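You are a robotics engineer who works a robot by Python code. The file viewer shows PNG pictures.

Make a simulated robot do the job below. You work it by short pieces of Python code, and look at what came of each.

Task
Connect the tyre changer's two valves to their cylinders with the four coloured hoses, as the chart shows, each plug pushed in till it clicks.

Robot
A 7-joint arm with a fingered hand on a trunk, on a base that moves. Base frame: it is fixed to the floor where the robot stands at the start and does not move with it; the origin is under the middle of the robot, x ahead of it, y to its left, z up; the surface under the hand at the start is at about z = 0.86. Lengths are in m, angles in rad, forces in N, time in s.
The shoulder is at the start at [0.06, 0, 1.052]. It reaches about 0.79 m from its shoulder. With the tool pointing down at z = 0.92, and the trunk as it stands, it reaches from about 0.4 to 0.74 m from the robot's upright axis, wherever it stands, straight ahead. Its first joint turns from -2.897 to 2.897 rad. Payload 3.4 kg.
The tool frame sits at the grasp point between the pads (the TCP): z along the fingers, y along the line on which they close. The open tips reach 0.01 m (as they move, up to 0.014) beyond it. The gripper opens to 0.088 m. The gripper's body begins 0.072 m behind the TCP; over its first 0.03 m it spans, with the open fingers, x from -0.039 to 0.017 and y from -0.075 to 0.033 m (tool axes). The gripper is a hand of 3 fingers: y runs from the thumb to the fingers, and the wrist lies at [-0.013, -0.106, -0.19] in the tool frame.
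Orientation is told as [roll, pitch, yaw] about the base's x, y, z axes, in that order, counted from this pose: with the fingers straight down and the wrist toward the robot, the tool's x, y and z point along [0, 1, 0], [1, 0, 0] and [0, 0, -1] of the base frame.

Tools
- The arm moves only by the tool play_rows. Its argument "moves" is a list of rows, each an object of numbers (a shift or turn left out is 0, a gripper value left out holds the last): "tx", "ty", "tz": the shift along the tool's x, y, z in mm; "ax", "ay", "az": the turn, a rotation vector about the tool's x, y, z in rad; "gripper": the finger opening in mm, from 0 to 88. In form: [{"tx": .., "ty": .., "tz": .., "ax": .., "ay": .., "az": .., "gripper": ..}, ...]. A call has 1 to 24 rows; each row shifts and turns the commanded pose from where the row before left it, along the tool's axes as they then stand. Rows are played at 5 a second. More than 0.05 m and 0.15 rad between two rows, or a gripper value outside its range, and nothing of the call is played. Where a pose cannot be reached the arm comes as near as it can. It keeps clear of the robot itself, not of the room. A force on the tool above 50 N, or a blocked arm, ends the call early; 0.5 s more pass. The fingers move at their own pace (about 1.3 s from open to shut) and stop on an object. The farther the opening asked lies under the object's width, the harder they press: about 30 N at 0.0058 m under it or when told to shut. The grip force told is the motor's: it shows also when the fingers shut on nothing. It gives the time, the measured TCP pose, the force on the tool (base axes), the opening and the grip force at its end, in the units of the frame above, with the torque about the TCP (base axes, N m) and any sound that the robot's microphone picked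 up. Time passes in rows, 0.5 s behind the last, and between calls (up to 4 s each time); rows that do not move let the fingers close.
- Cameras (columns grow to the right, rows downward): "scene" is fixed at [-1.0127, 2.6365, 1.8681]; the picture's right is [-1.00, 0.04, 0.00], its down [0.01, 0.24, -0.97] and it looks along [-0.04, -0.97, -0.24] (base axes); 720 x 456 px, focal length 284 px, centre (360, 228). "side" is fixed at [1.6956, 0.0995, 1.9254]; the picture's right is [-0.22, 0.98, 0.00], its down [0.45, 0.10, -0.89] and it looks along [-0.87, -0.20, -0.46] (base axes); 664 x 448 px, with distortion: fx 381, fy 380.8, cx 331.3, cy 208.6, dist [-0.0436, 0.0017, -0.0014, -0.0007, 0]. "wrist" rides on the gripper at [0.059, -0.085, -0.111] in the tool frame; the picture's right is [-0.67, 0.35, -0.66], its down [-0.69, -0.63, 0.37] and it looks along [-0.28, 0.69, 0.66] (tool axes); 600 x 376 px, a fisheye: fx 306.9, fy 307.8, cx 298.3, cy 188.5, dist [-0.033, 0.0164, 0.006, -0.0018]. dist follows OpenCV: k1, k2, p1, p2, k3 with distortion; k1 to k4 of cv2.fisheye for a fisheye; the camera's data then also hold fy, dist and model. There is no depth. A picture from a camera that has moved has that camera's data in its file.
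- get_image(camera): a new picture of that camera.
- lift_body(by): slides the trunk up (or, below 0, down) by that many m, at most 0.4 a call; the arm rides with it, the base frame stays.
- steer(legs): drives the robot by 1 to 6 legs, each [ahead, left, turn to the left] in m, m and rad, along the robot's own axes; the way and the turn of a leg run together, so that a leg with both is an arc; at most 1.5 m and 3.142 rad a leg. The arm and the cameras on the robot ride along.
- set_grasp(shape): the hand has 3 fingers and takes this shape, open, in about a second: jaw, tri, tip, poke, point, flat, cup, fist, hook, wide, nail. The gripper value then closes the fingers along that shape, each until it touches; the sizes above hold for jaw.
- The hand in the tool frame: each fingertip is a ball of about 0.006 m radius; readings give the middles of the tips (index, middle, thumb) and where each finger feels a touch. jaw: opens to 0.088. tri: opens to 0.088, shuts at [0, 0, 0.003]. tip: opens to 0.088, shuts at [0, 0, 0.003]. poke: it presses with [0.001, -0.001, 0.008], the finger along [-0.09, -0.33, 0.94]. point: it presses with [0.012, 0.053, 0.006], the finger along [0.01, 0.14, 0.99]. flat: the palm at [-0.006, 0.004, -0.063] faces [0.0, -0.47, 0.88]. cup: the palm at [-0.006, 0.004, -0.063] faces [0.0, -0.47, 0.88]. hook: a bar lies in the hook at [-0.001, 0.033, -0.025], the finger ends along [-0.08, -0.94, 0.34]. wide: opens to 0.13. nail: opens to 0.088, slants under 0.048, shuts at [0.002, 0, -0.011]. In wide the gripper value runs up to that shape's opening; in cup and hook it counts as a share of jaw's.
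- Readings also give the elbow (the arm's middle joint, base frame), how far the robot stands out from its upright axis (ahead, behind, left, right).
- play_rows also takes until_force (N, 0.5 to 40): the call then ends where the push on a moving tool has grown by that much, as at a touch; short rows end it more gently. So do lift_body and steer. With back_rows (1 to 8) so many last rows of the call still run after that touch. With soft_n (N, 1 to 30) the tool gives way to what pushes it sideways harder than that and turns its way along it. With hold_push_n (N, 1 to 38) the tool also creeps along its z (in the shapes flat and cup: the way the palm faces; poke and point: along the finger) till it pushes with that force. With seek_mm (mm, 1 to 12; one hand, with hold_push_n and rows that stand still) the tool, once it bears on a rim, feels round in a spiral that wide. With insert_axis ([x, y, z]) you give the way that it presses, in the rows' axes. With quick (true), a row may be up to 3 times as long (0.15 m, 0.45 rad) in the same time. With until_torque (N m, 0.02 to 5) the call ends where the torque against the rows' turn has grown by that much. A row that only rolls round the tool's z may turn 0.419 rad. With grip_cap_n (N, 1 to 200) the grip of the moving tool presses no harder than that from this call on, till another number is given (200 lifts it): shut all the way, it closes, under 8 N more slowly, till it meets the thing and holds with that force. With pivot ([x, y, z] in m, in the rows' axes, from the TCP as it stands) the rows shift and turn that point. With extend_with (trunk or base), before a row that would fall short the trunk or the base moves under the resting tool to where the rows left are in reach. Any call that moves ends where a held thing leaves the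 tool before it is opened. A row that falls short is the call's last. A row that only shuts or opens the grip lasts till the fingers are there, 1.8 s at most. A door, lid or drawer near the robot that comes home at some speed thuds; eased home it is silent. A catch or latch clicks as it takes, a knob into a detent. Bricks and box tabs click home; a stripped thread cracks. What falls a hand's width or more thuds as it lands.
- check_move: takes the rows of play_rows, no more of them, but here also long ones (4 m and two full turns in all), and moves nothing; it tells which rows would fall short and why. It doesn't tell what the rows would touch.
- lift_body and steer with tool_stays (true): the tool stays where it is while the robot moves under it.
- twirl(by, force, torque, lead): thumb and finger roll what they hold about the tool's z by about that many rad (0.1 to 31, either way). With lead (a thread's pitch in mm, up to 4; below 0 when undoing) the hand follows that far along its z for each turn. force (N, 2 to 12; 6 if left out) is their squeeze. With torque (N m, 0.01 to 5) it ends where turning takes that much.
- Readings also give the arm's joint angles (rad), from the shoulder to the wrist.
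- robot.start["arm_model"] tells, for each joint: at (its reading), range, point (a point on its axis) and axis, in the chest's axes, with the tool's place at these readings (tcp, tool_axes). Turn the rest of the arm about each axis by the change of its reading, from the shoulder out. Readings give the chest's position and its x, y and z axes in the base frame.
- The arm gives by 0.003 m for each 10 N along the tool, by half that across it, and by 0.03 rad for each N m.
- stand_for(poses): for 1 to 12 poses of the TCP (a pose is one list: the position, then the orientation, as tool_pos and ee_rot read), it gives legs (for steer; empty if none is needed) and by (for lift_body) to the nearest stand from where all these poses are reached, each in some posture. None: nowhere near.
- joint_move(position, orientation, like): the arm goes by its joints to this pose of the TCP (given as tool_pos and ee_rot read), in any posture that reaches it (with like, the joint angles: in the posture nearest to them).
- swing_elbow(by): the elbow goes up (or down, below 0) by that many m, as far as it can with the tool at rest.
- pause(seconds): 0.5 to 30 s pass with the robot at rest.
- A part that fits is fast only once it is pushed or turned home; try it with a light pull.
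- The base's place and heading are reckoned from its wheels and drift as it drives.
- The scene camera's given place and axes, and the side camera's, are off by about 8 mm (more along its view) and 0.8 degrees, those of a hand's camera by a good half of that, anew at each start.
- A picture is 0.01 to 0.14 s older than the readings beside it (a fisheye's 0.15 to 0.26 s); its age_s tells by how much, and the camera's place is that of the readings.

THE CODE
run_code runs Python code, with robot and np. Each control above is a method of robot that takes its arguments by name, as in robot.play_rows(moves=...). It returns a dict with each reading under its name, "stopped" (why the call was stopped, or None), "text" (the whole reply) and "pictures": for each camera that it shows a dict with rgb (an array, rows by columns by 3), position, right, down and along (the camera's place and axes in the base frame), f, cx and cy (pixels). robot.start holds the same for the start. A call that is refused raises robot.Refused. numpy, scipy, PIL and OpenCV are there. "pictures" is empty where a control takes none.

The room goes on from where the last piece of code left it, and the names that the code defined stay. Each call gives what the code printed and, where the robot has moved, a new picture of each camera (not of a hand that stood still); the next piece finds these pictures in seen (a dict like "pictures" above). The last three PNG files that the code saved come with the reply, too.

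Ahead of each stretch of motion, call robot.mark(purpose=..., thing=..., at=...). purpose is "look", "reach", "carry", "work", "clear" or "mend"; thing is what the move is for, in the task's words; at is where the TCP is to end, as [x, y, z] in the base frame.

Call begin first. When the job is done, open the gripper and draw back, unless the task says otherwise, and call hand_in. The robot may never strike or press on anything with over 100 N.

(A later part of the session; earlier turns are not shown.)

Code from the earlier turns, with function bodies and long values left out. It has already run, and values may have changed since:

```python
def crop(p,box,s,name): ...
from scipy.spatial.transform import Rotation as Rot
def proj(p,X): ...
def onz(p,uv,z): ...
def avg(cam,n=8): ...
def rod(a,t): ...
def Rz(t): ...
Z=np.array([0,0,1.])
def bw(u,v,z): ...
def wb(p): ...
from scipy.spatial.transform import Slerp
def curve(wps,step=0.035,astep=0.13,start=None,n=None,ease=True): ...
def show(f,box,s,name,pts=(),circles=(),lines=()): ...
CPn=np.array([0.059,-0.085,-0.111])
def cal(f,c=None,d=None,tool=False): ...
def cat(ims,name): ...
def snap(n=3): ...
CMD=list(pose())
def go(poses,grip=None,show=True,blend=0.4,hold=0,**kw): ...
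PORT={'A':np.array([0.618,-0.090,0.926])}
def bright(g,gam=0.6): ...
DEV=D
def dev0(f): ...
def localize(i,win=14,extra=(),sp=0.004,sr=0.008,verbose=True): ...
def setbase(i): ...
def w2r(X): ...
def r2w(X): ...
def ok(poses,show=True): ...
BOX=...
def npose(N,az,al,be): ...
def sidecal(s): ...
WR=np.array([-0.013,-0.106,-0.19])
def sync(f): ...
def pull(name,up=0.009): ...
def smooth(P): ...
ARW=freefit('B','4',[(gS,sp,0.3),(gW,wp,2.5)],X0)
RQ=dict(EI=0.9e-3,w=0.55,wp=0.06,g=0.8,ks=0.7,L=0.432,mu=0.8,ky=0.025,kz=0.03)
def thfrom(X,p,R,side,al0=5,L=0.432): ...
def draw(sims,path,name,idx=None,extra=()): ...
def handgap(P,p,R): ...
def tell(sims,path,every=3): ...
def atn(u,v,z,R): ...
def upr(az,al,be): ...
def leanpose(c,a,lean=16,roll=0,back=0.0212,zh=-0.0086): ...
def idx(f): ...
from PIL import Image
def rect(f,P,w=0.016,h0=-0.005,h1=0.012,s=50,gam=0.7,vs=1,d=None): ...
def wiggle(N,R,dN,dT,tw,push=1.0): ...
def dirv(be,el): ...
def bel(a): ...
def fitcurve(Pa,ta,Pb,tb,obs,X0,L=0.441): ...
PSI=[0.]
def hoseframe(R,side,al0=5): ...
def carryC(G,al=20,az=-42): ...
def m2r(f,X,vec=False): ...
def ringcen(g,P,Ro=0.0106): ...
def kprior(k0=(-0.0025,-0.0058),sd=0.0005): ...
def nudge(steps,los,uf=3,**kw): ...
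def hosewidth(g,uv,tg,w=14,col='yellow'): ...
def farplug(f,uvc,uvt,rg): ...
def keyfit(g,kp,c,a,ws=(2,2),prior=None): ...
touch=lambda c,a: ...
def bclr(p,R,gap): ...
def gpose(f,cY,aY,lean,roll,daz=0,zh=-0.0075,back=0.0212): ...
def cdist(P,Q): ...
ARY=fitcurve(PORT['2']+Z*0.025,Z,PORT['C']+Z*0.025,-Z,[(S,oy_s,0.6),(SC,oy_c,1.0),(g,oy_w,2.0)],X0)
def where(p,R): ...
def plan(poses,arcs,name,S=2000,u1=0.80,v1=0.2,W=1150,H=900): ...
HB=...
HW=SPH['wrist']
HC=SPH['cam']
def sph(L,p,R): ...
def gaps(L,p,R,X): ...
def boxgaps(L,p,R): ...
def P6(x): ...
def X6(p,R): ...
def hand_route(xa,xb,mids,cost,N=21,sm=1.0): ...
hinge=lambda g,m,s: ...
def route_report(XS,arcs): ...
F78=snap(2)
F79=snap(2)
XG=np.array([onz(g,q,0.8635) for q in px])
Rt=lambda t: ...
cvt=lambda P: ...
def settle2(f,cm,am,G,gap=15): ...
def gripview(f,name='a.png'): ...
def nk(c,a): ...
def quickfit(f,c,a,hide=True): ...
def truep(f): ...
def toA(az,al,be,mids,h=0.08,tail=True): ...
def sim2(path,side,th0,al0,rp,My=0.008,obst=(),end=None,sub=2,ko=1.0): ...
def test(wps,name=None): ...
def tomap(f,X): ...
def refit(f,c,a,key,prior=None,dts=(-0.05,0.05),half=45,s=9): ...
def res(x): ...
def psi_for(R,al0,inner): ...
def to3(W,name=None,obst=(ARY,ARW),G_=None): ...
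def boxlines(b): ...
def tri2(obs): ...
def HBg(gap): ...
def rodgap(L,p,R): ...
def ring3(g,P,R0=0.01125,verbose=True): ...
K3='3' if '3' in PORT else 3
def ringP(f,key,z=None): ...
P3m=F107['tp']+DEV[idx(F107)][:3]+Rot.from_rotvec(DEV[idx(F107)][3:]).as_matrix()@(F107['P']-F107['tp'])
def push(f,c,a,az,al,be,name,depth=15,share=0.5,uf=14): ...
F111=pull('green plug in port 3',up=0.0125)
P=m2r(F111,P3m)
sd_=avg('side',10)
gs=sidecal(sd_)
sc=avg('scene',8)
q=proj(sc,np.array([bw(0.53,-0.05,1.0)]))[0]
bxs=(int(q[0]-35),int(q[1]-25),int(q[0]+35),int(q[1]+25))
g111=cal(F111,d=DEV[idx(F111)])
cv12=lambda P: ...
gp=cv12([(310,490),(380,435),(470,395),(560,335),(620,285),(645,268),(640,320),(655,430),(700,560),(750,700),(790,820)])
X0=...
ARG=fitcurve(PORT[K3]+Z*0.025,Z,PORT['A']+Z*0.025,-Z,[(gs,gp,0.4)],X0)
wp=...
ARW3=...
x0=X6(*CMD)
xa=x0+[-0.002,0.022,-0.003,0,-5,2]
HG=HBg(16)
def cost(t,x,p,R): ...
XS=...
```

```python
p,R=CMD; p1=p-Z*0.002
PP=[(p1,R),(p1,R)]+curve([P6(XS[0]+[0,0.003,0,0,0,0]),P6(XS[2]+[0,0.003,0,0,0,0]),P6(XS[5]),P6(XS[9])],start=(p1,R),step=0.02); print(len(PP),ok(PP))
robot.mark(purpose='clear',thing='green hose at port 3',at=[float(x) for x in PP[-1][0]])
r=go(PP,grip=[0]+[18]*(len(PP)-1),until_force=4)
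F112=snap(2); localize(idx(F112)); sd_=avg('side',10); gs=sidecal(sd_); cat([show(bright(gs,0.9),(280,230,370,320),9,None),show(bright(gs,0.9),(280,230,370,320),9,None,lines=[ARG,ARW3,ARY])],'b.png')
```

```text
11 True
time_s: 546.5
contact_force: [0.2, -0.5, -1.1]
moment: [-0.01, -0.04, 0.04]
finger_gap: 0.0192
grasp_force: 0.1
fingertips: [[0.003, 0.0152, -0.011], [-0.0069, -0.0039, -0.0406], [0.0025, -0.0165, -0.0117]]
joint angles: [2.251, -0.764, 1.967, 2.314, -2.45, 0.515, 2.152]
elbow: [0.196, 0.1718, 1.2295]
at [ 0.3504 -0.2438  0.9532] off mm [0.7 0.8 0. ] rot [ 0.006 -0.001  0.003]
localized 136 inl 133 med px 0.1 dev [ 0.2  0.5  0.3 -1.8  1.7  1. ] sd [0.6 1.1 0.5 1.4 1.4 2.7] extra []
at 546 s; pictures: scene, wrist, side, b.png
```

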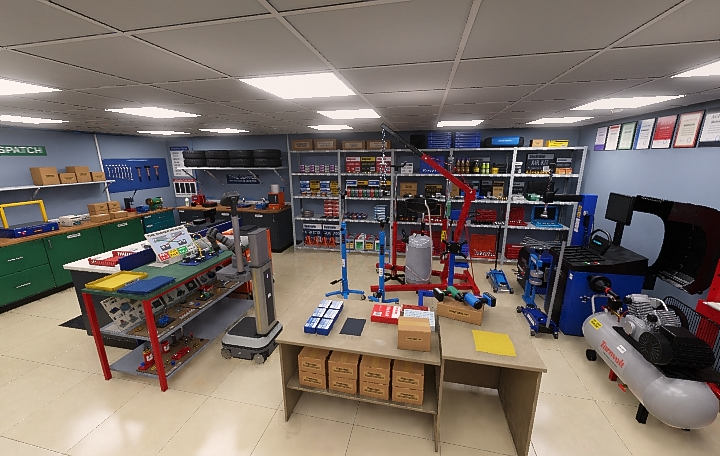

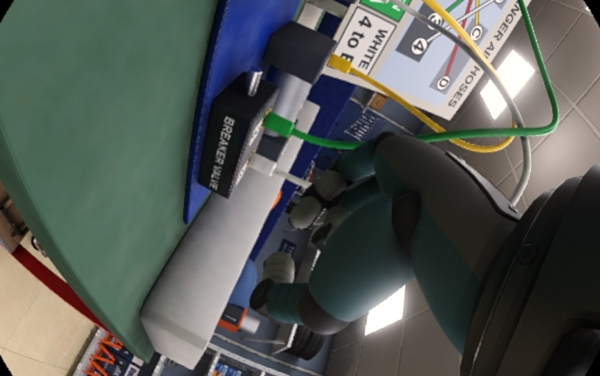

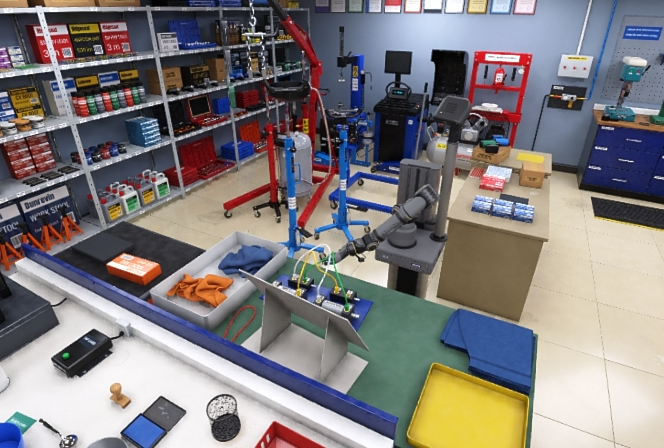

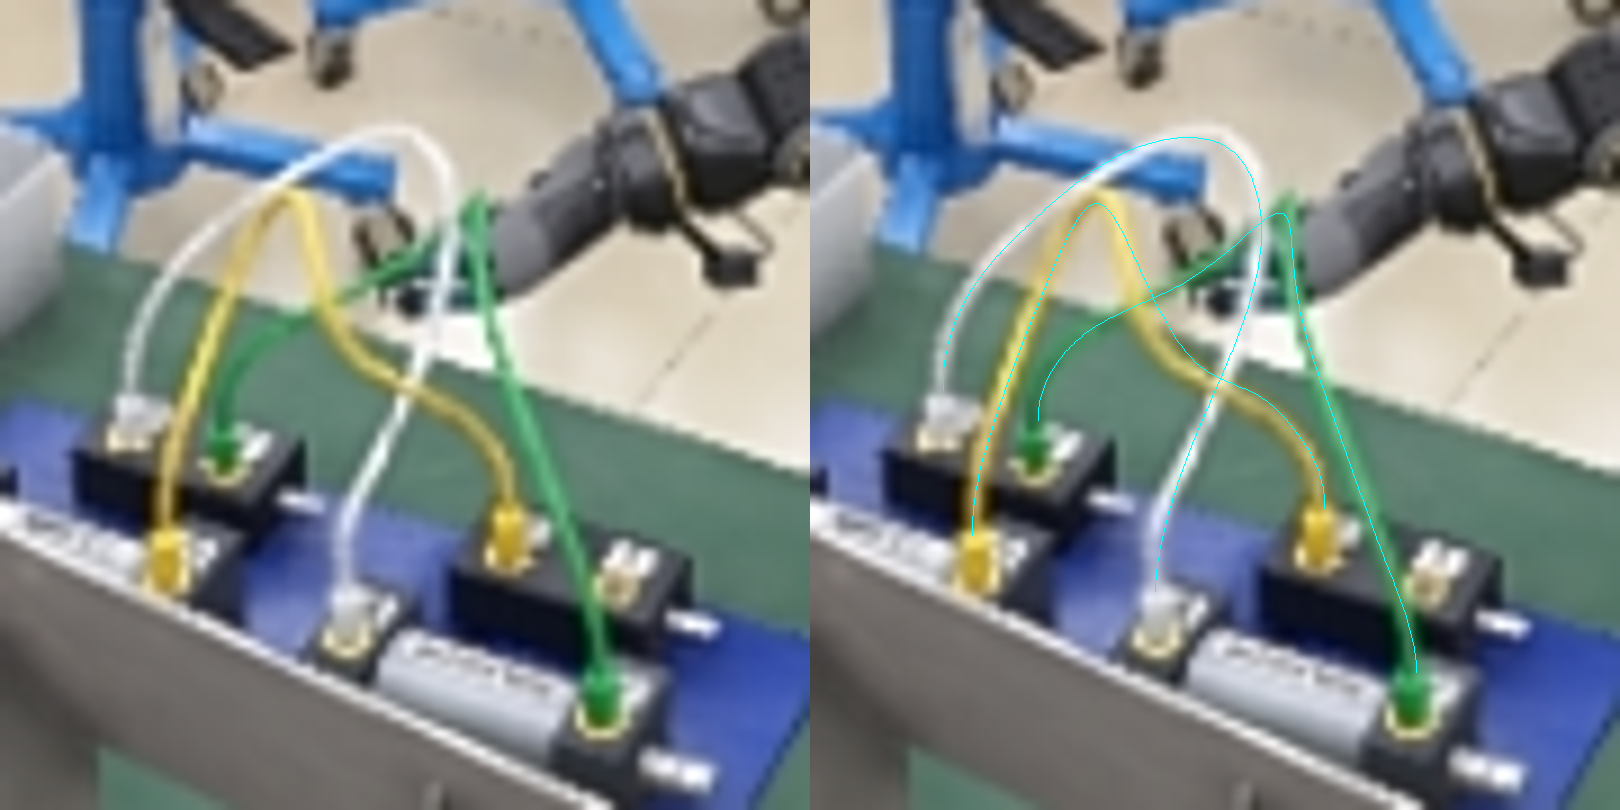

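```python
sync(F112); setbase(idx(F112)); g112=cal(F112,d=DEV[idx(F112)])
cv9=lambda P:(np.array(P,float)+.5)/9-.5+np.array([280,230])
gp=cv9([(228,390),(260,345),(310,315),(370,278),(430,235),(475,200),(482,260),(505,370),(545,500),(585,620)]); gw=np.array([(305,137),(330,144),(355,146),(440,136),(490,133),(535,131),(554,122),(550,90),(535,45),(520,5.)])
ARG=fitcurve(PORT[K3]+Z*0.025,Z,PORT['A']+Z*0.025,-Z,[(gs,gp,0.6),(g112,gw,1.5)],ARG[::20],L=0.441)
wp=cv9([(135,350),(175,270),(250,195),(330,150),(390,130),(435,155),(450,220),(437,320),(400,420),(355,510)]); ww=np.array([(285,175),(305,184),(517,195),(527,165),(522,125),(505,90),(475,52),(440,27),(415,12.)])
ARW3=fitcurve(PORT['B']+Z*0.025,Z,PORT['4' if '4' in PORT else 4]+Z*0.025,-Z,[(gs,wp,0.6),(g112,ww,1.5)],ARW3[::20])
cat([show(bright(g112,0.8),(200,0,600,260),3,None,lines=[ARG,ARW3,ARY])],'a.png')
g79=cal(F79,d=dev0(F79)); cat([show(bright(gs,0.8),(210,295,275,350),12,None)],'b.png')
rpx=np.array([(413,66),(380,105),(340,145),(300,195),(278,245),(277,290),(290,322),(310,330),(335,305),(360,260),(385,205),(410,140),(425,112)])/2.
d79=DEV[idx(F78)]; g79=cal(F79,d=d79); XRd=np.array([onz(g79,q,0.8632) for q in rpx]); print(np.round([wb(x)[:2] for x in XRd],3).tolist())
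print('bin',[np.round(wb(onz(g79,np.array(q)/2.,z)),3).tolist() for q,z in (((425,210),0.86),((300,400),0.86),((165,745),0.86),((540,203),0.949),((470,362),0.949),((340,745),0.949))])
print('chart base corner',np.round(wb(onz(g79,np.array([179,127])/2.,0.862)),3))
```

```text
cost 25.3 len 0.445
[[ 5.220e-01 -1.720e-01  9.300e-01]
 [ 5.200e-01 -1.620e-01  9.650e-01]
 [ 5.160e-01 -1.380e-01  9.940e-01]
 [ 5.110e-01 -1.100e-01  1.017e+00]
 [ 5.030e-01 -8.500e-02  1.042e+00]
 [ 5.050e-01 -6.100e-02  1.071e+00]
 [ 5.230e-01 -3.900e-02  1.093e+00]
 [ 5.530e-01 -2.000e-02  1.092e+00]
 [ 5.790e-01 -1.000e-03  1.072e+00]
 [ 5.950e-01  1.800e-02  1.045e+00]
 [ 6.080e-01  3.800e-02  1.016e+00]
 [ 6.160e-01  5.900e-02  9.860e-01]
 [ 6.190e-01  7.100e-02  9.520e-01]]
cost 21.2 len 0.448
[[ 0.624 -0.051  0.952]
 [ 0.612 -0.048  0.986]
 [ 0.587 -0.046  1.014]
 [ 0.56  -0.046  1.039]
 [ 0.531 -0.05   1.063]
 [ 0.503 -0.066  1.081]
 [ 0.48  -0.094  1.087]
 [ 0.475 -0.128  1.074]
 [ 0.482 -0.158  1.053]
 [ 0.497 -0.182  1.028]
 [ 0.511 -0.201  0.999]
 [ 0.52  -0.217  0.967]
 [ 0.523 -0.224  0.93 ]]
[[0.934, -0.254], [0.876, -0.261], [0.82, -0.263], [0.771, -0.268], [0.741, -0.278], [0.727, -0.296], [0.725, -0.315], [0.736, -0.33], [0.763, -0.336], [0.801, -0.332], [0.847, -0.321], [0.903, -0.301], [0.936, -0.293]]
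bin [[0.903, -0.36, 0.86], [0.707, -0.354, 0.86], [0.518, -0.367, 0.86], [0.908, -0.361, 0.949], [0.742, -0.357, 0.949], [0.548, -0.358, 0.949]]
chart base corner [ 0.713 -0.198  0.862]
at 546 s; pictures: a.png, b.png
```

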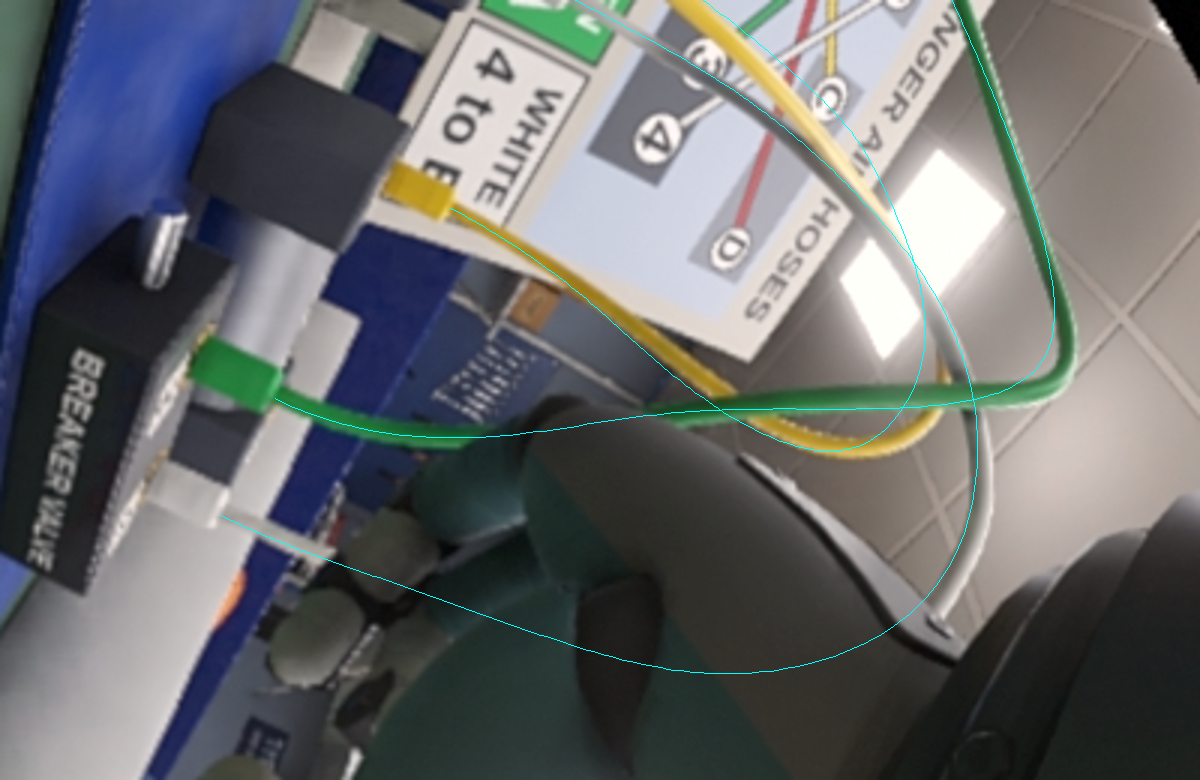

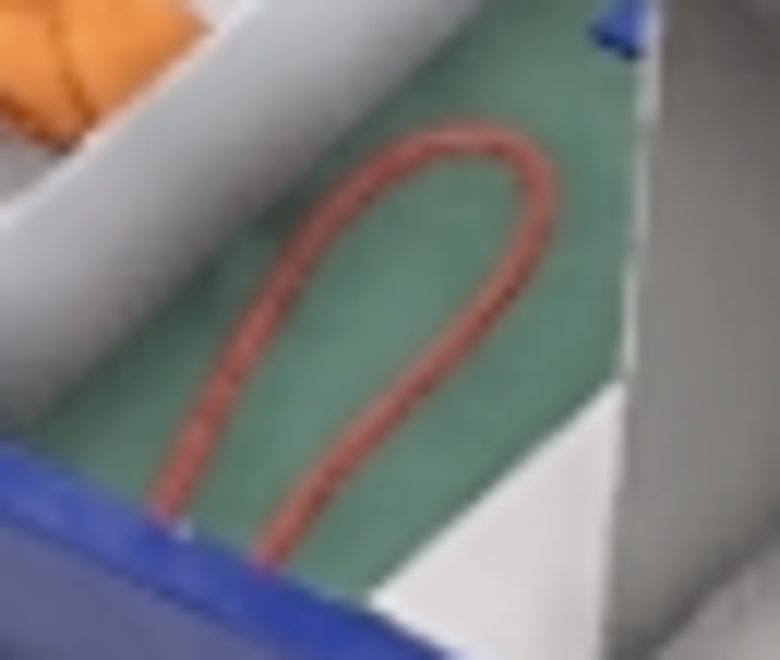

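```python
ARCS=[ARY,ARW3,ARG]; K1='1' if '1' in PORT else 1
# template U from the green hose as it lay: coordinates along the plugs (x) and across (y)
Qg=np.array([wb(x) for x in np.r_[[XG[0]],XG[1:]]]); Uc=np.c_[Qg[:,0]-0.485,Qg[:,1]-0.358]
def laidU(apex,bear,leg):
    """points from the gripped end to the free end; leg=+1 grips the left leg (seen along the plugs)"""
    a=dirv(bear,0); l=np.cross(Z,a); X=np.array([bw(apex[0],apex[1],0.8635)+a*x+l*y for x,y in Uc]); X=X[::-1] if leg>0 else X
    X[0,2]=X[-1,2]=0.867; return X,a
def first_end(apex,bear,leg,az,al,be,name=None,rp=None,mids=None):
    X,a=laidU(apex,bear,leg); PSI[0]=0; G_=leanpose(w2r(X[0]+a*0.021),a,14,0,zh=-0.0073); side=1 if leg>0 else -1; th_=thfrom(X,*G_,side,al0=12)
    N0=wb(X[0]); N1=wb(PORT[K1]); T=npose(w2r(PORT[K1])+Z*0.07,az,al,be); E=npose(w2r(PORT[K1])+Z*0.046,az,al,be); s_=Slerp([0,1],Rot.from_matrix([G_[1],T[1]]))
    mids=mids or ((0.25,0.925,0.3),(0.65,0.97,0.75))
    P=[G_]+curve([(G_[0]+Z*0.018,G_[1])]+[atn(*(N0+(N1-N0)*t)[:2],z,s_(r_).as_matrix()) for t,z,r_ in mids]+[T,E],start=G_,step=0.022)
    S_=sim2(P,side,th_,12,rp or dict(RQ,ky=0.04,kz=0.15,mu=0.8),9,obst=ARCS); A_=np.array([s[1] for s in S_]); Pe=S_[-1][0]; f=wb(Pe[-1]-Pe[-2])
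    print(apex,bear,leg,(az,al,be),'al %.0f..%.0f be %.0f..%.0f'%(A_[:,0].min(),A_[:,0].max(),A_[:,1].min(),A_[:,1].max()),'end',A_[-1],'gap',min(handgap(s[0],*w) for s,w in zip(S_[2:],P[2:])),'free',np.round(wb((Pe[-1]+Pe[-2])/2),3),'%.0f'%np.degrees(np.arctan2(f[1],f[0])),'mid',np.round(wb(Pe[9]),3))
    if name: draw(S_,P,name,extra=ARCS)
    return P,S_
for apex,bear,leg in (((0.46,0.26),0,1),((0.46,0.26),0,-1),((0.45,0.33),0,1),((0.45,0.33),0,-1),((0.42,0.33),-35,1),((0.42,0.33),-35,-1),((0.42,0.2),30,1)):
    first_end(apex,bear,leg,-88,22,-6 if leg>0 else 3)
```

```text
(0.46, 0.26) 0 1 (-88, 22, -6) al -17..13 be 1..9 end [-9.3  2.8] gap (35, 'thumb') free [0.544 0.144 0.868] 57 mid [ 0.444 -0.072  0.918]
(0.46, 0.26) 0 -1 (-88, 22, 3) al -11..11 be -1..8 end [-6.9  5.4] gap (34, 'thumb') free [0.528 0.163 0.868] 61 mid [ 0.429 -0.053  0.923]
(0.45, 0.33) 0 1 (-88, 22, -6) al -19..13 be 1..9 end [-15.4   7.4] gap (34, 'thumb') free [0.569 0.221 0.867] 48 mid [0.421 0.018 0.893]
(0.45, 0.33) 0 -1 (-88, 22, 3) al -11..11 be -1..8 end [-2.7  7.8] gap (34, 'thumb') free [0.507 0.191 0.867] 61 mid [ 0.408 -0.021  0.927]
(0.42, 0.33) -35 1 (-88, 22, -6) al -17..12 be 1..9 end [-13.6   7.6] gap (34, 'thumb') free [0.562 0.203 0.867] 43 mid [0.41  0.011 0.901]
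(0.42, 0.33) -35 -1 (-88, 22, 3) al -10..11 be -1..8 end [-6.4  7. ] gap (33, 'thumb') free [0.502 0.173 0.867] 57 mid [ 0.415 -0.041  0.925]
(0.42, 0.2) 30 1 (-88, 22, -6) al -20..12 be 1..7 end [-15.3   3.8] gap (37, 'thumb') free [0.568 0.22  0.867] 62 mid [ 0.446 -0.007  0.888]
at 546 s; pictures: none, as the robot has not moved
```

```python
def Rxz(xb,xe,roll):
    """tool x at bearing xb, elevation xe; roll 0 = fingers down, + = thumb side up"""
    x=dirv(xb,xe); z=-Z-x*(-Z@x); z/=np.linalg.norm(z); z=rod(x,np.radians(roll))@z; return np.array([x,np.cross(z,x),z]).T
def occl(Pe,p,R):
    cam=r2w(p+R@CPn); tip=r2w(p+R@np.array([0.04,0,0.005])); L=np.array([cam+(tip-cam)*t for t in np.linspace(0.05,0.9,18)]); X=smooth(Pe)[12:]
    return int(np.linalg.norm(X[:,None]-L[None],axis=2).min()*1e3)
def first_end2(apex,bear,leg,fin,mids,name=None,rp=None,verbose=True):
    X,a=laidU(apex,bear,leg); PSI[0]=0; G_=leanpose(w2r(X[0]+a*0.021),a,14,0,zh=-0.0073); side=1 if leg>0 else -1; th_=thfrom(X,*G_,side,al0=12)
    N0=wb(X[0]); N1=wb(PORT[K1]); T=npose(w2r(PORT[K1])+Z*0.07,*fin); E=npose(w2r(PORT[K1])+Z*0.046,*fin)
    P=[G_]+curve([(G_[0]+Z*0.015,G_[1])]+[atn(*(N0+(N1-N0)*t)[:2],z,R_) for t,z,R_ in mids]+[T,E],start=G_,step=0.022)
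    S_=sim2(P,side,th_,12,rp or dict(RQ,ky=0.04,kz=0.15,mu=0.8),9,obst=ARCS); A_=np.array([s[1] for s in S_]); Pe=S_[-1][0]; f=wb(Pe[-1]-Pe[-2])
    if verbose: print(apex,bear,leg,fin,len(P),'al %.0f..%.0f be %.0f..%.0f'%(A_[:,0].min(),A_[:,0].max(),A_[:,1].min(),A_[:,1].max()),'end',A_[-1],'gap',min(handgap(s[0],*w) for s,w in zip(S_[2:],P[2:])),'occl',occl(Pe,*P[-1]),'free',np.round(wb((Pe[-1]+Pe[-2])/2),3),'%.0f'%np.degrees(np.arctan2(f[1],f[0])),'mid',np.round(wb(Pe[9]),3),'box',int(min(boxgaps(HB[2:]+HC+HW,*w).min() for w in P[3:])*1e3),'wrist u %.2f'%max(wb(w[0]+w[1]@WR)[0] for w in P))
    if name: draw(S_,P,name,extra=ARCS)
    return P,S_
print(np.round(wb(Rxz(-90,0,90)[:,2]),2))
for leg in (1,-1):
  for apex,bear in (((0.42,0.33),-35),((0.45,0.33),0),((0.5,0.39),-80)):
    for fin in ((-30,18,-8),(-55,22,-8)):
        first_end2(apex,bear,leg,fin,[(0.3,0.91,Rxz(min(bear-25,-45),-5,25)),(0.7,0.96,Rxz(-80,-45,60))])
```

```text
[ 1. -0. -0.]
(0.42, 0.33) -35 1 (-30, 18, -8) 30 al 2..34 be -6..2 end [29.4 -1.7] gap (0, 'body') occl 78 free [0.587 0.193 0.869] 13 mid [0.415 0.116 1.005] box 34 wrist u 0.61
(0.42, 0.33) -35 1 (-55, 22, -8) 33 al 2..34 be -6..2 end [31.8  0.6] gap (0, 'body') occl 76 free [0.59  0.193 0.869] 6 mid [0.42  0.127 1.006] box 34 wrist u 0.61
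(0.45, 0.33) 0 1 (-30, 18, -8) 33 al 3..37 be -8..2 end [35.1 -6.4] gap (0, 'body') occl 75 free [0.639 0.287 0.867] 35 mid [0.455 0.154 0.96 ] box 32 wrist u 0.62
(0.45, 0.33) 0 1 (-55, 22, -8) 36 al 3..37 be -8..2 end [29.9 -4.4] gap (0, 'body') occl 78 free [0.65  0.295 0.869] 39 mid [0.488 0.159 1.003] box 32 wrist u 0.62
(0.5, 0.39) -80 1 (-30, 18, -8) 28 al -11..11 be -7..2 end [-1.  -7.3] gap (34, 'fing') occl 82 free [0.435 0.164 0.867] 165 mid [0.632 0.091 0.963] box 34 wrist u 0.65
(0.5, 0.39) -80 1 (-55, 22, -8) 31 al -10..11 be -8..2 end [ 8.5 -7.6] gap (34, 'fing') occl 82 free [0.447 0.158 0.867] 163 mid [0.632 0.081 0.978] box 34 wrist u 0.65
(0.42, 0.33) -35 -1 (-30, 18, -8) 30 al -0..29 be -9..-1 end [28.8 -6.6] gap (7, 'fing') occl 76 free [0.665 0.269 0.867] 16 mid [0.483 0.142 0.925] box 34 wrist u 0.59
(0.42, 0.33) -35 -1 (-55, 22, -8) 33 al -0..32 be -8..-1 end [32.3 -4.7] gap (0, 'fing') occl 75 free [0.672 0.282 0.867] 19 mid [0.508 0.138 0.925] box 34 wrist u 0.59
(0.45, 0.33) 0 -1 (-30, 18, -8) 33 al -0..14 be -11..-1 end [ 13.1 -10. ] gap (27, 'fing') occl 79 free [0.663 0.359 0.867] 71 mid [0.58  0.127 0.926] box 32 wrist u 0.62
(0.45, 0.33) 0 -1 (-55, 22, -8) 36 al -0..32 be -10..-1 end [30.5 -8.7] gap (12, 'fing') occl 75 free [0.659 0.361 0.867] 70 mid [0.588 0.127 0.93 ] box 32 wrist u 0.62
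(0.5, 0.39) -80 -1 (-30, 18, -8) 28 al -2..29 be -9..-1 end [28.8 -6.4] gap (6, 'fing') occl 76 free [0.672 0.185 0.867] -16 mid [0.473 0.147 0.934] box 34 wrist u 0.61
(0.5, 0.39) -80 -1 (-55, 22, -8) 31 al -2..32 be -8..-1 end [29.2 -6.5] gap (0, 'fing') occl 76 free [0.74  0.237 0.867] 8 mid [0.537 0.138 0.924] box 34 wrist u 0.61
at 546 s; pictures: none, as the robot has not moved
```

```python
for k,(apex,bear,fin) in enumerate((((0.43,0.30),0,(-40,20,-9)),((0.42,0.27),0,(-40,20,-9)),((0.42,0.30),-15,(-40,20,-9)))):
    P,S_=first_end2(apex,bear,-1,fin,[(0.3,0.91,Rxz(-45,-5,25)),(0.7,0.96,Rxz(-80,-45,60))],name='s%d.png'%k); tell(S_,P,3)
```

```text
(0.43, 0.3) 0 -1 (-40, 20, -9) 34 al 0..22 be -10..-1 end [20.4 -9.6] gap (21, 'fing') occl 78 free [0.653 0.357 0.867] 74 mid [0.585 0.122 0.929] box 32 wrist u 0.61
0:(11,-1|9t) 3:(6,-3|43t) 6:(5,-3|48f) 9:(3,-4|49f) 12:(1,-5|48f) 15:(1,-6|45f) 18:(3,-8|41f) 21:(6,-9|36f) 24:(10,-9|32f) 27:(13,-9|29f) 30:(17,-10|25f) 33:(20,-10|23f)
free plug [0.653 0.357 0.867] bearing 74 el -0
(0.42, 0.27) 0 -1 (-40, 20, -9) 34 al 1..23 be -10..-1 end [13.9 -9.4] gap (19, 'fing') occl 79 free [0.647 0.339 0.867] 84 mid [0.603 0.103 0.927] box 32 wrist u 0.60
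0:(11,-1|9t) 3:(6,-3|43t) 6:(5,-3|47f) 9:(4,-4|47f) 12:(2,-5|47f) 15:(2,-6|44f) 18:(4,-8|40f) 21:(8,-8|35f) 24:(13,-9|29f) 27:(18,-9|24f) 30:(23,-9|19f) 33:(14,-9|29f)
free plug [0.647 0.339 0.867] bearing 84 el 0
(0.42, 0.3) -15 -1 (-40, 20, -9) 33 al -0..29 be -9..-1 end [27.6 -6.4] gap (9, 'fing') occl 76 free [0.664 0.315 0.867] 37 mid [0.517 0.136 0.923] box 34 wrist u 0.59
0:(11,-1|9t) 3:(6,-2|46t) 6:(3,-2|50t) 9:(0,-4|50f) 12:(0,-5|48f) 15:(2,-7|43f) 18:(5,-8|38f) 21:(10,-9|33f) 24:(15,-9|27f) 27:(22,-9|21f) 30:(29,-8|11f) 32:(28,-6|10f)
free plug [0.664 0.315 0.867] bearing 37 el 0
at 546 s; pictures: s0.png, s1.png, s2.png
```

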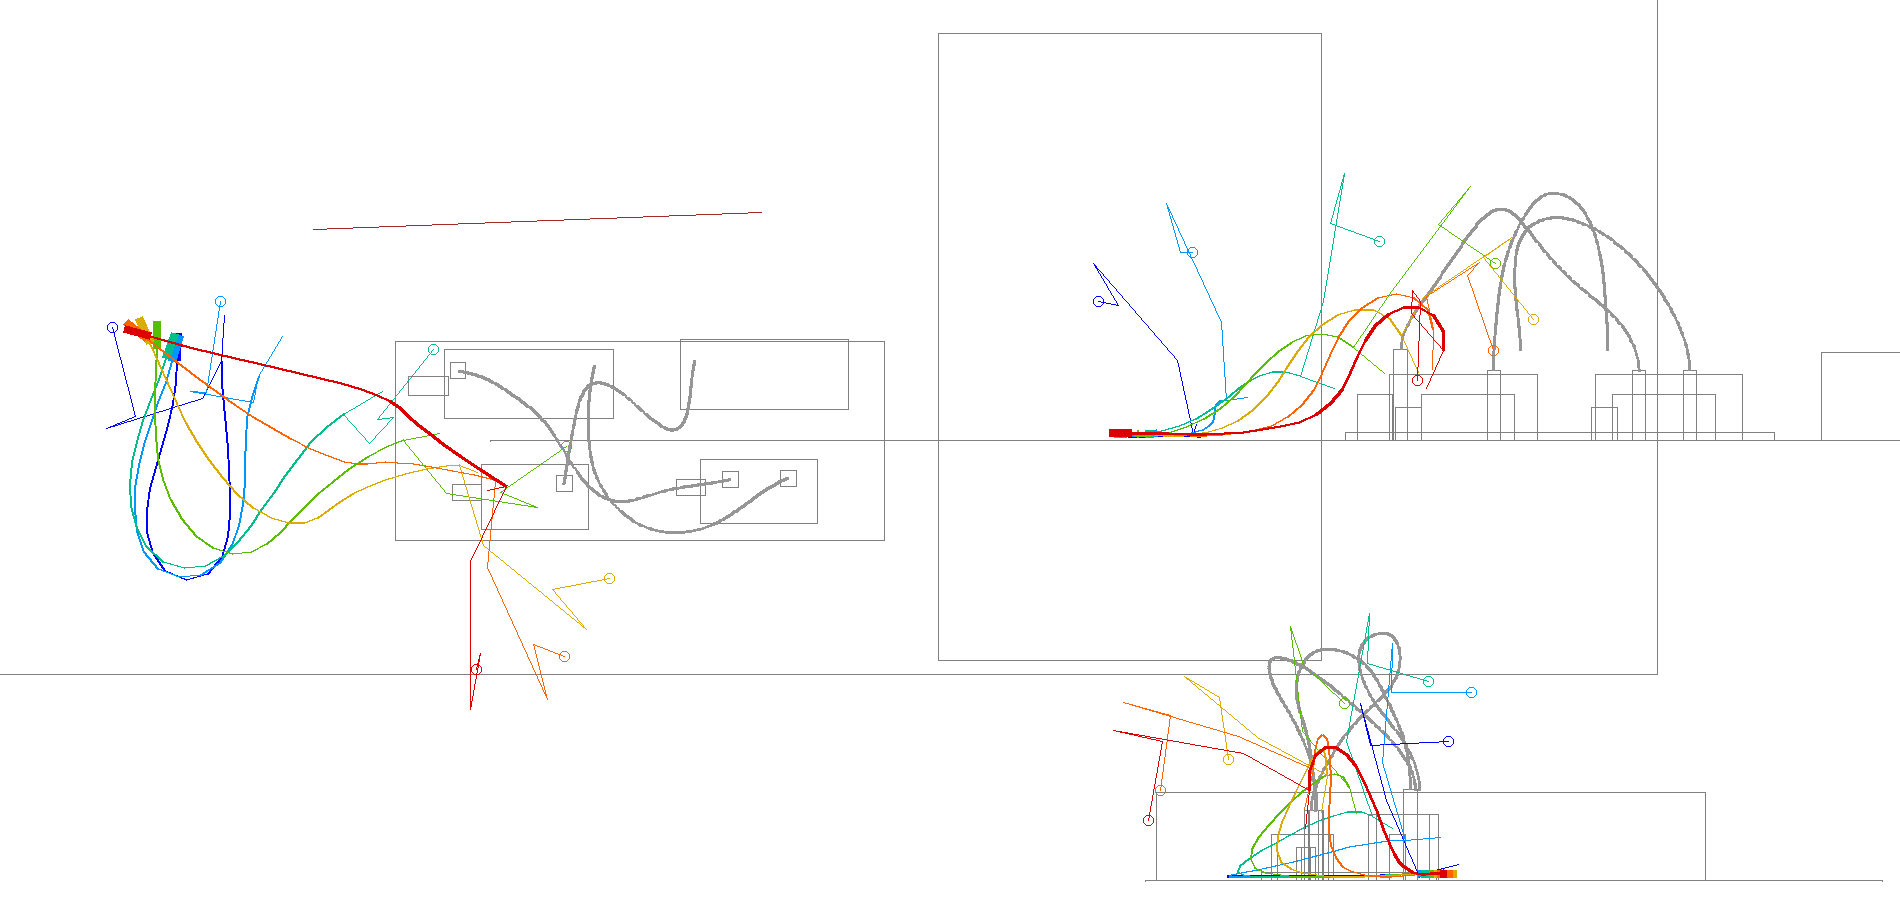

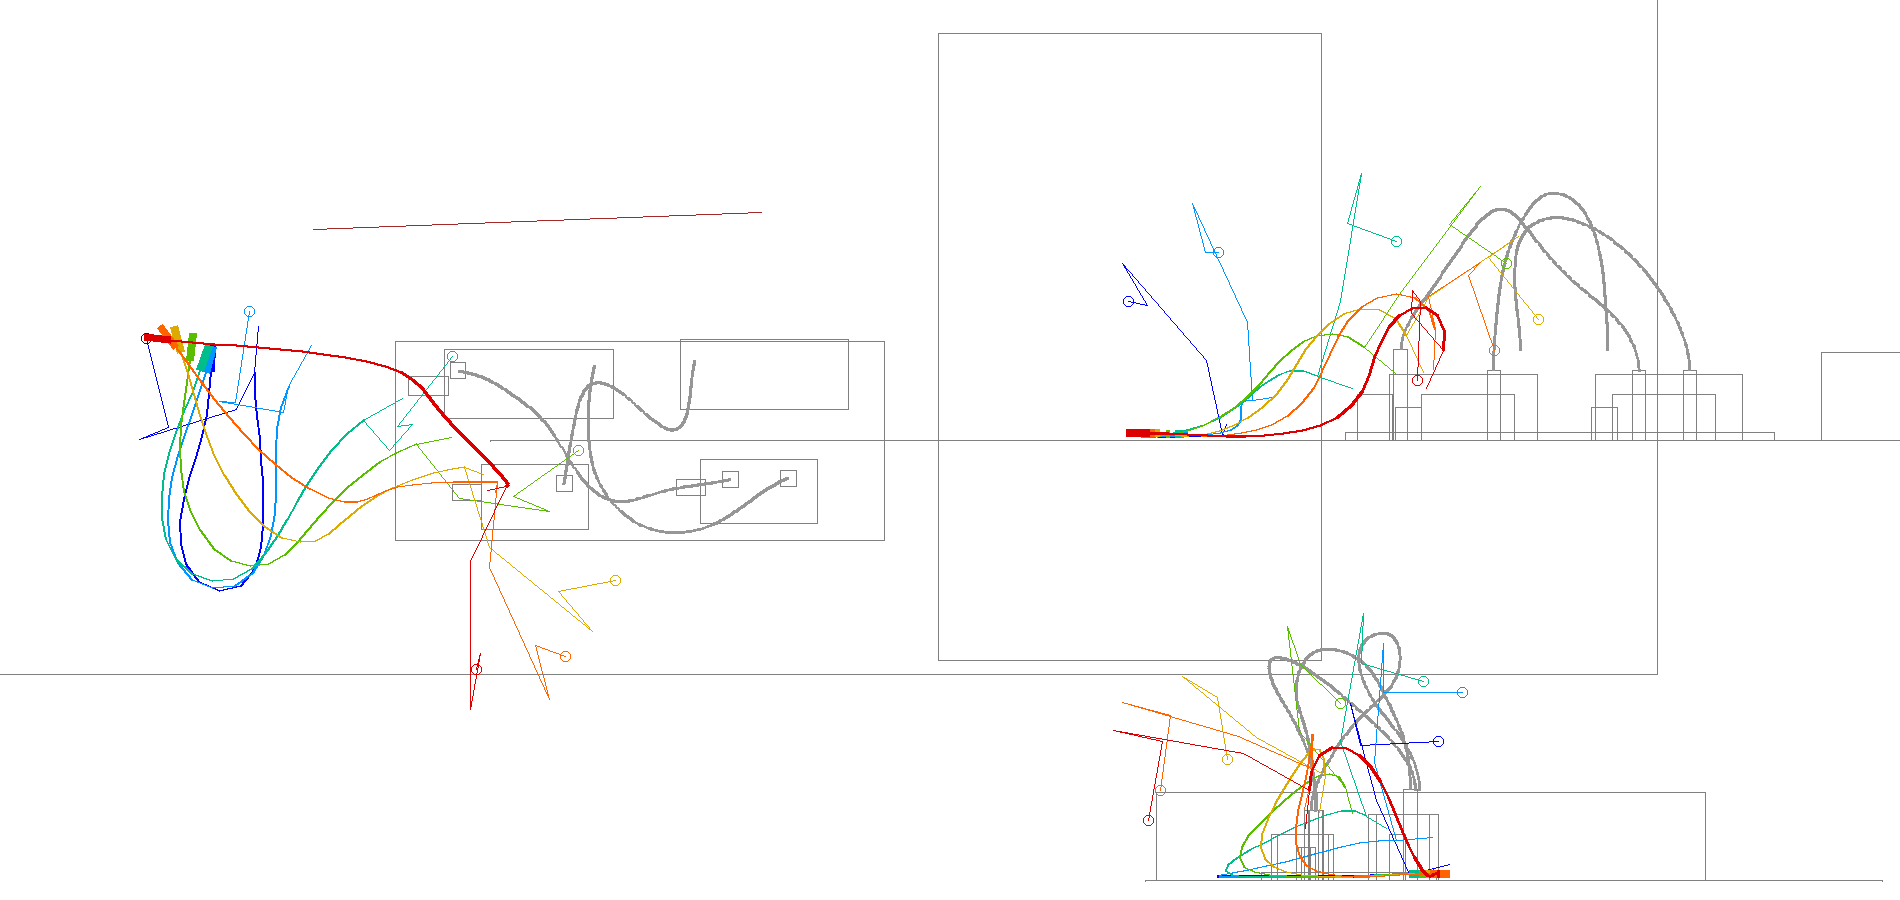

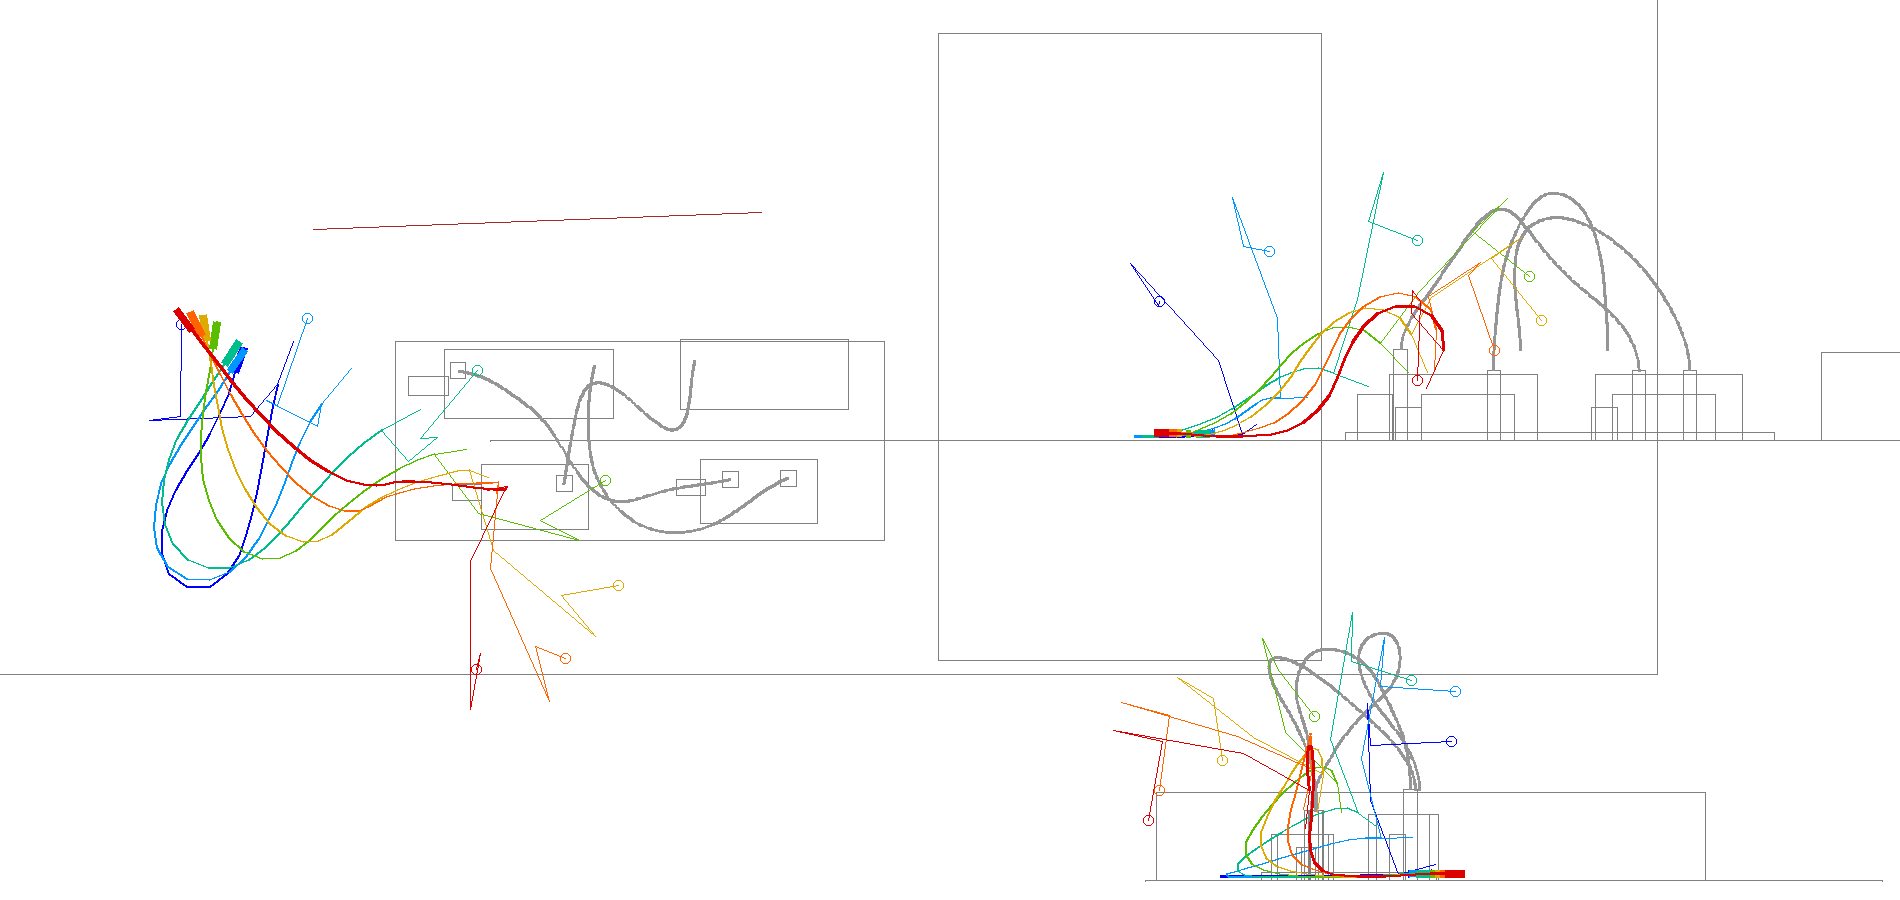

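```python
def reverse_state(S_last,al0,lean=14,roll=0,daz=0):
    """regrip at the free plug: pose, theta and PSI for the reversed chain, plus the latched end"""
    Pe,_,_,_,Rs=S_last; a=Rs[-1][:,0]; c=(Pe[-1]+Pe[-2])/2; a2=Rz(np.radians(daz))@a
    G_=leanpose(w2r(c-a*0.021+a2*0.021),a2,lean,roll,zh=-0.0073); PSI[0]=psi_for(G_[1],al0,Rs[-1][:,1])
    Fl=np.diag([-1.,1,-1]); Rr=[R_@Fl for R_ in Rs[:-1][::-1]]; Rr=Rr+[Rr[-1]]; Rc=hoseframe(G_[1],1,al0); th=[]
    for R_ in Rr: th.append(Rot.from_matrix(Rc.T@R_).as_rotvec()); Rc=R_
    return G_,np.array(th)
def endat(key,inner): i_=inner*[1,1,0]; i_/=np.linalg.norm(i_); return (PORT[key]+Z*0.025,np.array([-Z,i_,np.cross(-Z,i_)]).T,np.array([0.5,0.5,0.5]))
def twist(th): return round(float(np.degrees(th[1:-1,0].sum())))
for leg in (-1,1):
    P,S_=first_end2((0.42,0.30),-10,leg,(-40,20,-9),[(0.3,0.91,Rxz(-45,-5,25)),(0.7,0.96,Rxz(-80,-45,60))]); print('twist',twist(S_[-1][2]))
    END1=endat(K1,S_[-1][4][0][:,1]); G2,th2=reverse_state(S_[-1],10); print('inner at 1',bel(END1[1][:,1]),'PSI',round(PSI[0]),np.round(X6(*G2),3))
    Tf=npose(w2r(PORT['D'])+Z*0.05,-15,30,-12); s_=Slerp([0,1],Rot.from_matrix([G2[1],upr(-70,25,-10)]))
    W=[atn(0.58,0.25,0.93,s_(0.2).as_matrix()),atn(0.46,0.15,1.02,s_(0.7).as_matrix()),atn(0.41,0.02,1.09,upr(-65,10,-5)),atn(0.45,-0.12,1.14,upr(-45,5,10)),atn(0.56,-0.235,1.09,upr(-20,20,0)),Tf]
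    P2=[G2]+curve(W,start=G2,step=0.022); S2=sim2(P2,1,th2,10,dict(RQ,ky=0.04,kz=0.15,mu=0.8),9,end=END1); tell(S2,P2,3); print('twist',[twist(s[2]) for s in S2[::5]]); draw(S2,P2,'s%d.png'%(leg+1),extra=ARCS)
```

```text
(0.42, 0.3) -10 -1 (-40, 20, -9) 33 al 0..23 be -9..-1 end [13. -9.] gap (19, 'fing') occl 79 free [0.653 0.335 0.867] 83 mid [0.603 0.101 0.927] box 33 wrist u 0.60
twist -42
inner at 1 [-136.4    0. ] PSI 102 [  0.648   0.315   0.866  83.088 104.4     0.   ]
0:(12,-0|43t) 3:(8,-4|50f) 6:(8,-11|46f) 9:(10,-15|41f) 12:(12,-14|39f) 15:(9,-2|48t) 18:(5,7|46t) 21:(1,16|44t) 24:(-2,24|40t) 27:(-5,28|39t) 30:(18,-24|23f) 33:(19,-27|20f) 36:(19,-30|19f) 39:(20,-31|17f) 42:(20,-31|16f) 43:(21,-30|16f)
free plug [0.516 0.028 0.921] bearing 80 el -89
twist [-37, -74, -45, 74, 92, 49, 243, 236, 239]
(0.42, 0.3) -10 1 (-40, 20, -9) 33 al 3..36 be -7..2 end [28.9 -3.3] gap (0, 'body') occl 78 free [0.622 0.24  0.869] 22 mid [0.448 0.142 1.004] box 33 wrist u 0.60
twist 25
inner at 1 [47.3  0. ] PSI 32 [ 0.602  0.235  0.873 22.419 91.6    0.   ]
0:(8,-0|43t) 3:(6,0|44t) 6:(6,2|42t) 9:(6,2|42t) 12:(4,1|44t) 15:(-0,-3|49t) 18:(-5,-7|55t) 21:(-7,-11|53f) 24:(-8,-14|50f) 27:(-7,-15|47f) 30:(-8,-17|46f) 33:(-8,-18|44f) 36:(-8,-19|41f) 39:(-4,-18|38f) 41:(-1,-17|36f)
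free plug [0.516 0.028 0.921] bearing 118 el -88
twist [34, 6, -13, -30, 6, 58, 88, 112, 145]
at 546 s; pictures: s0.png, s2.png
```

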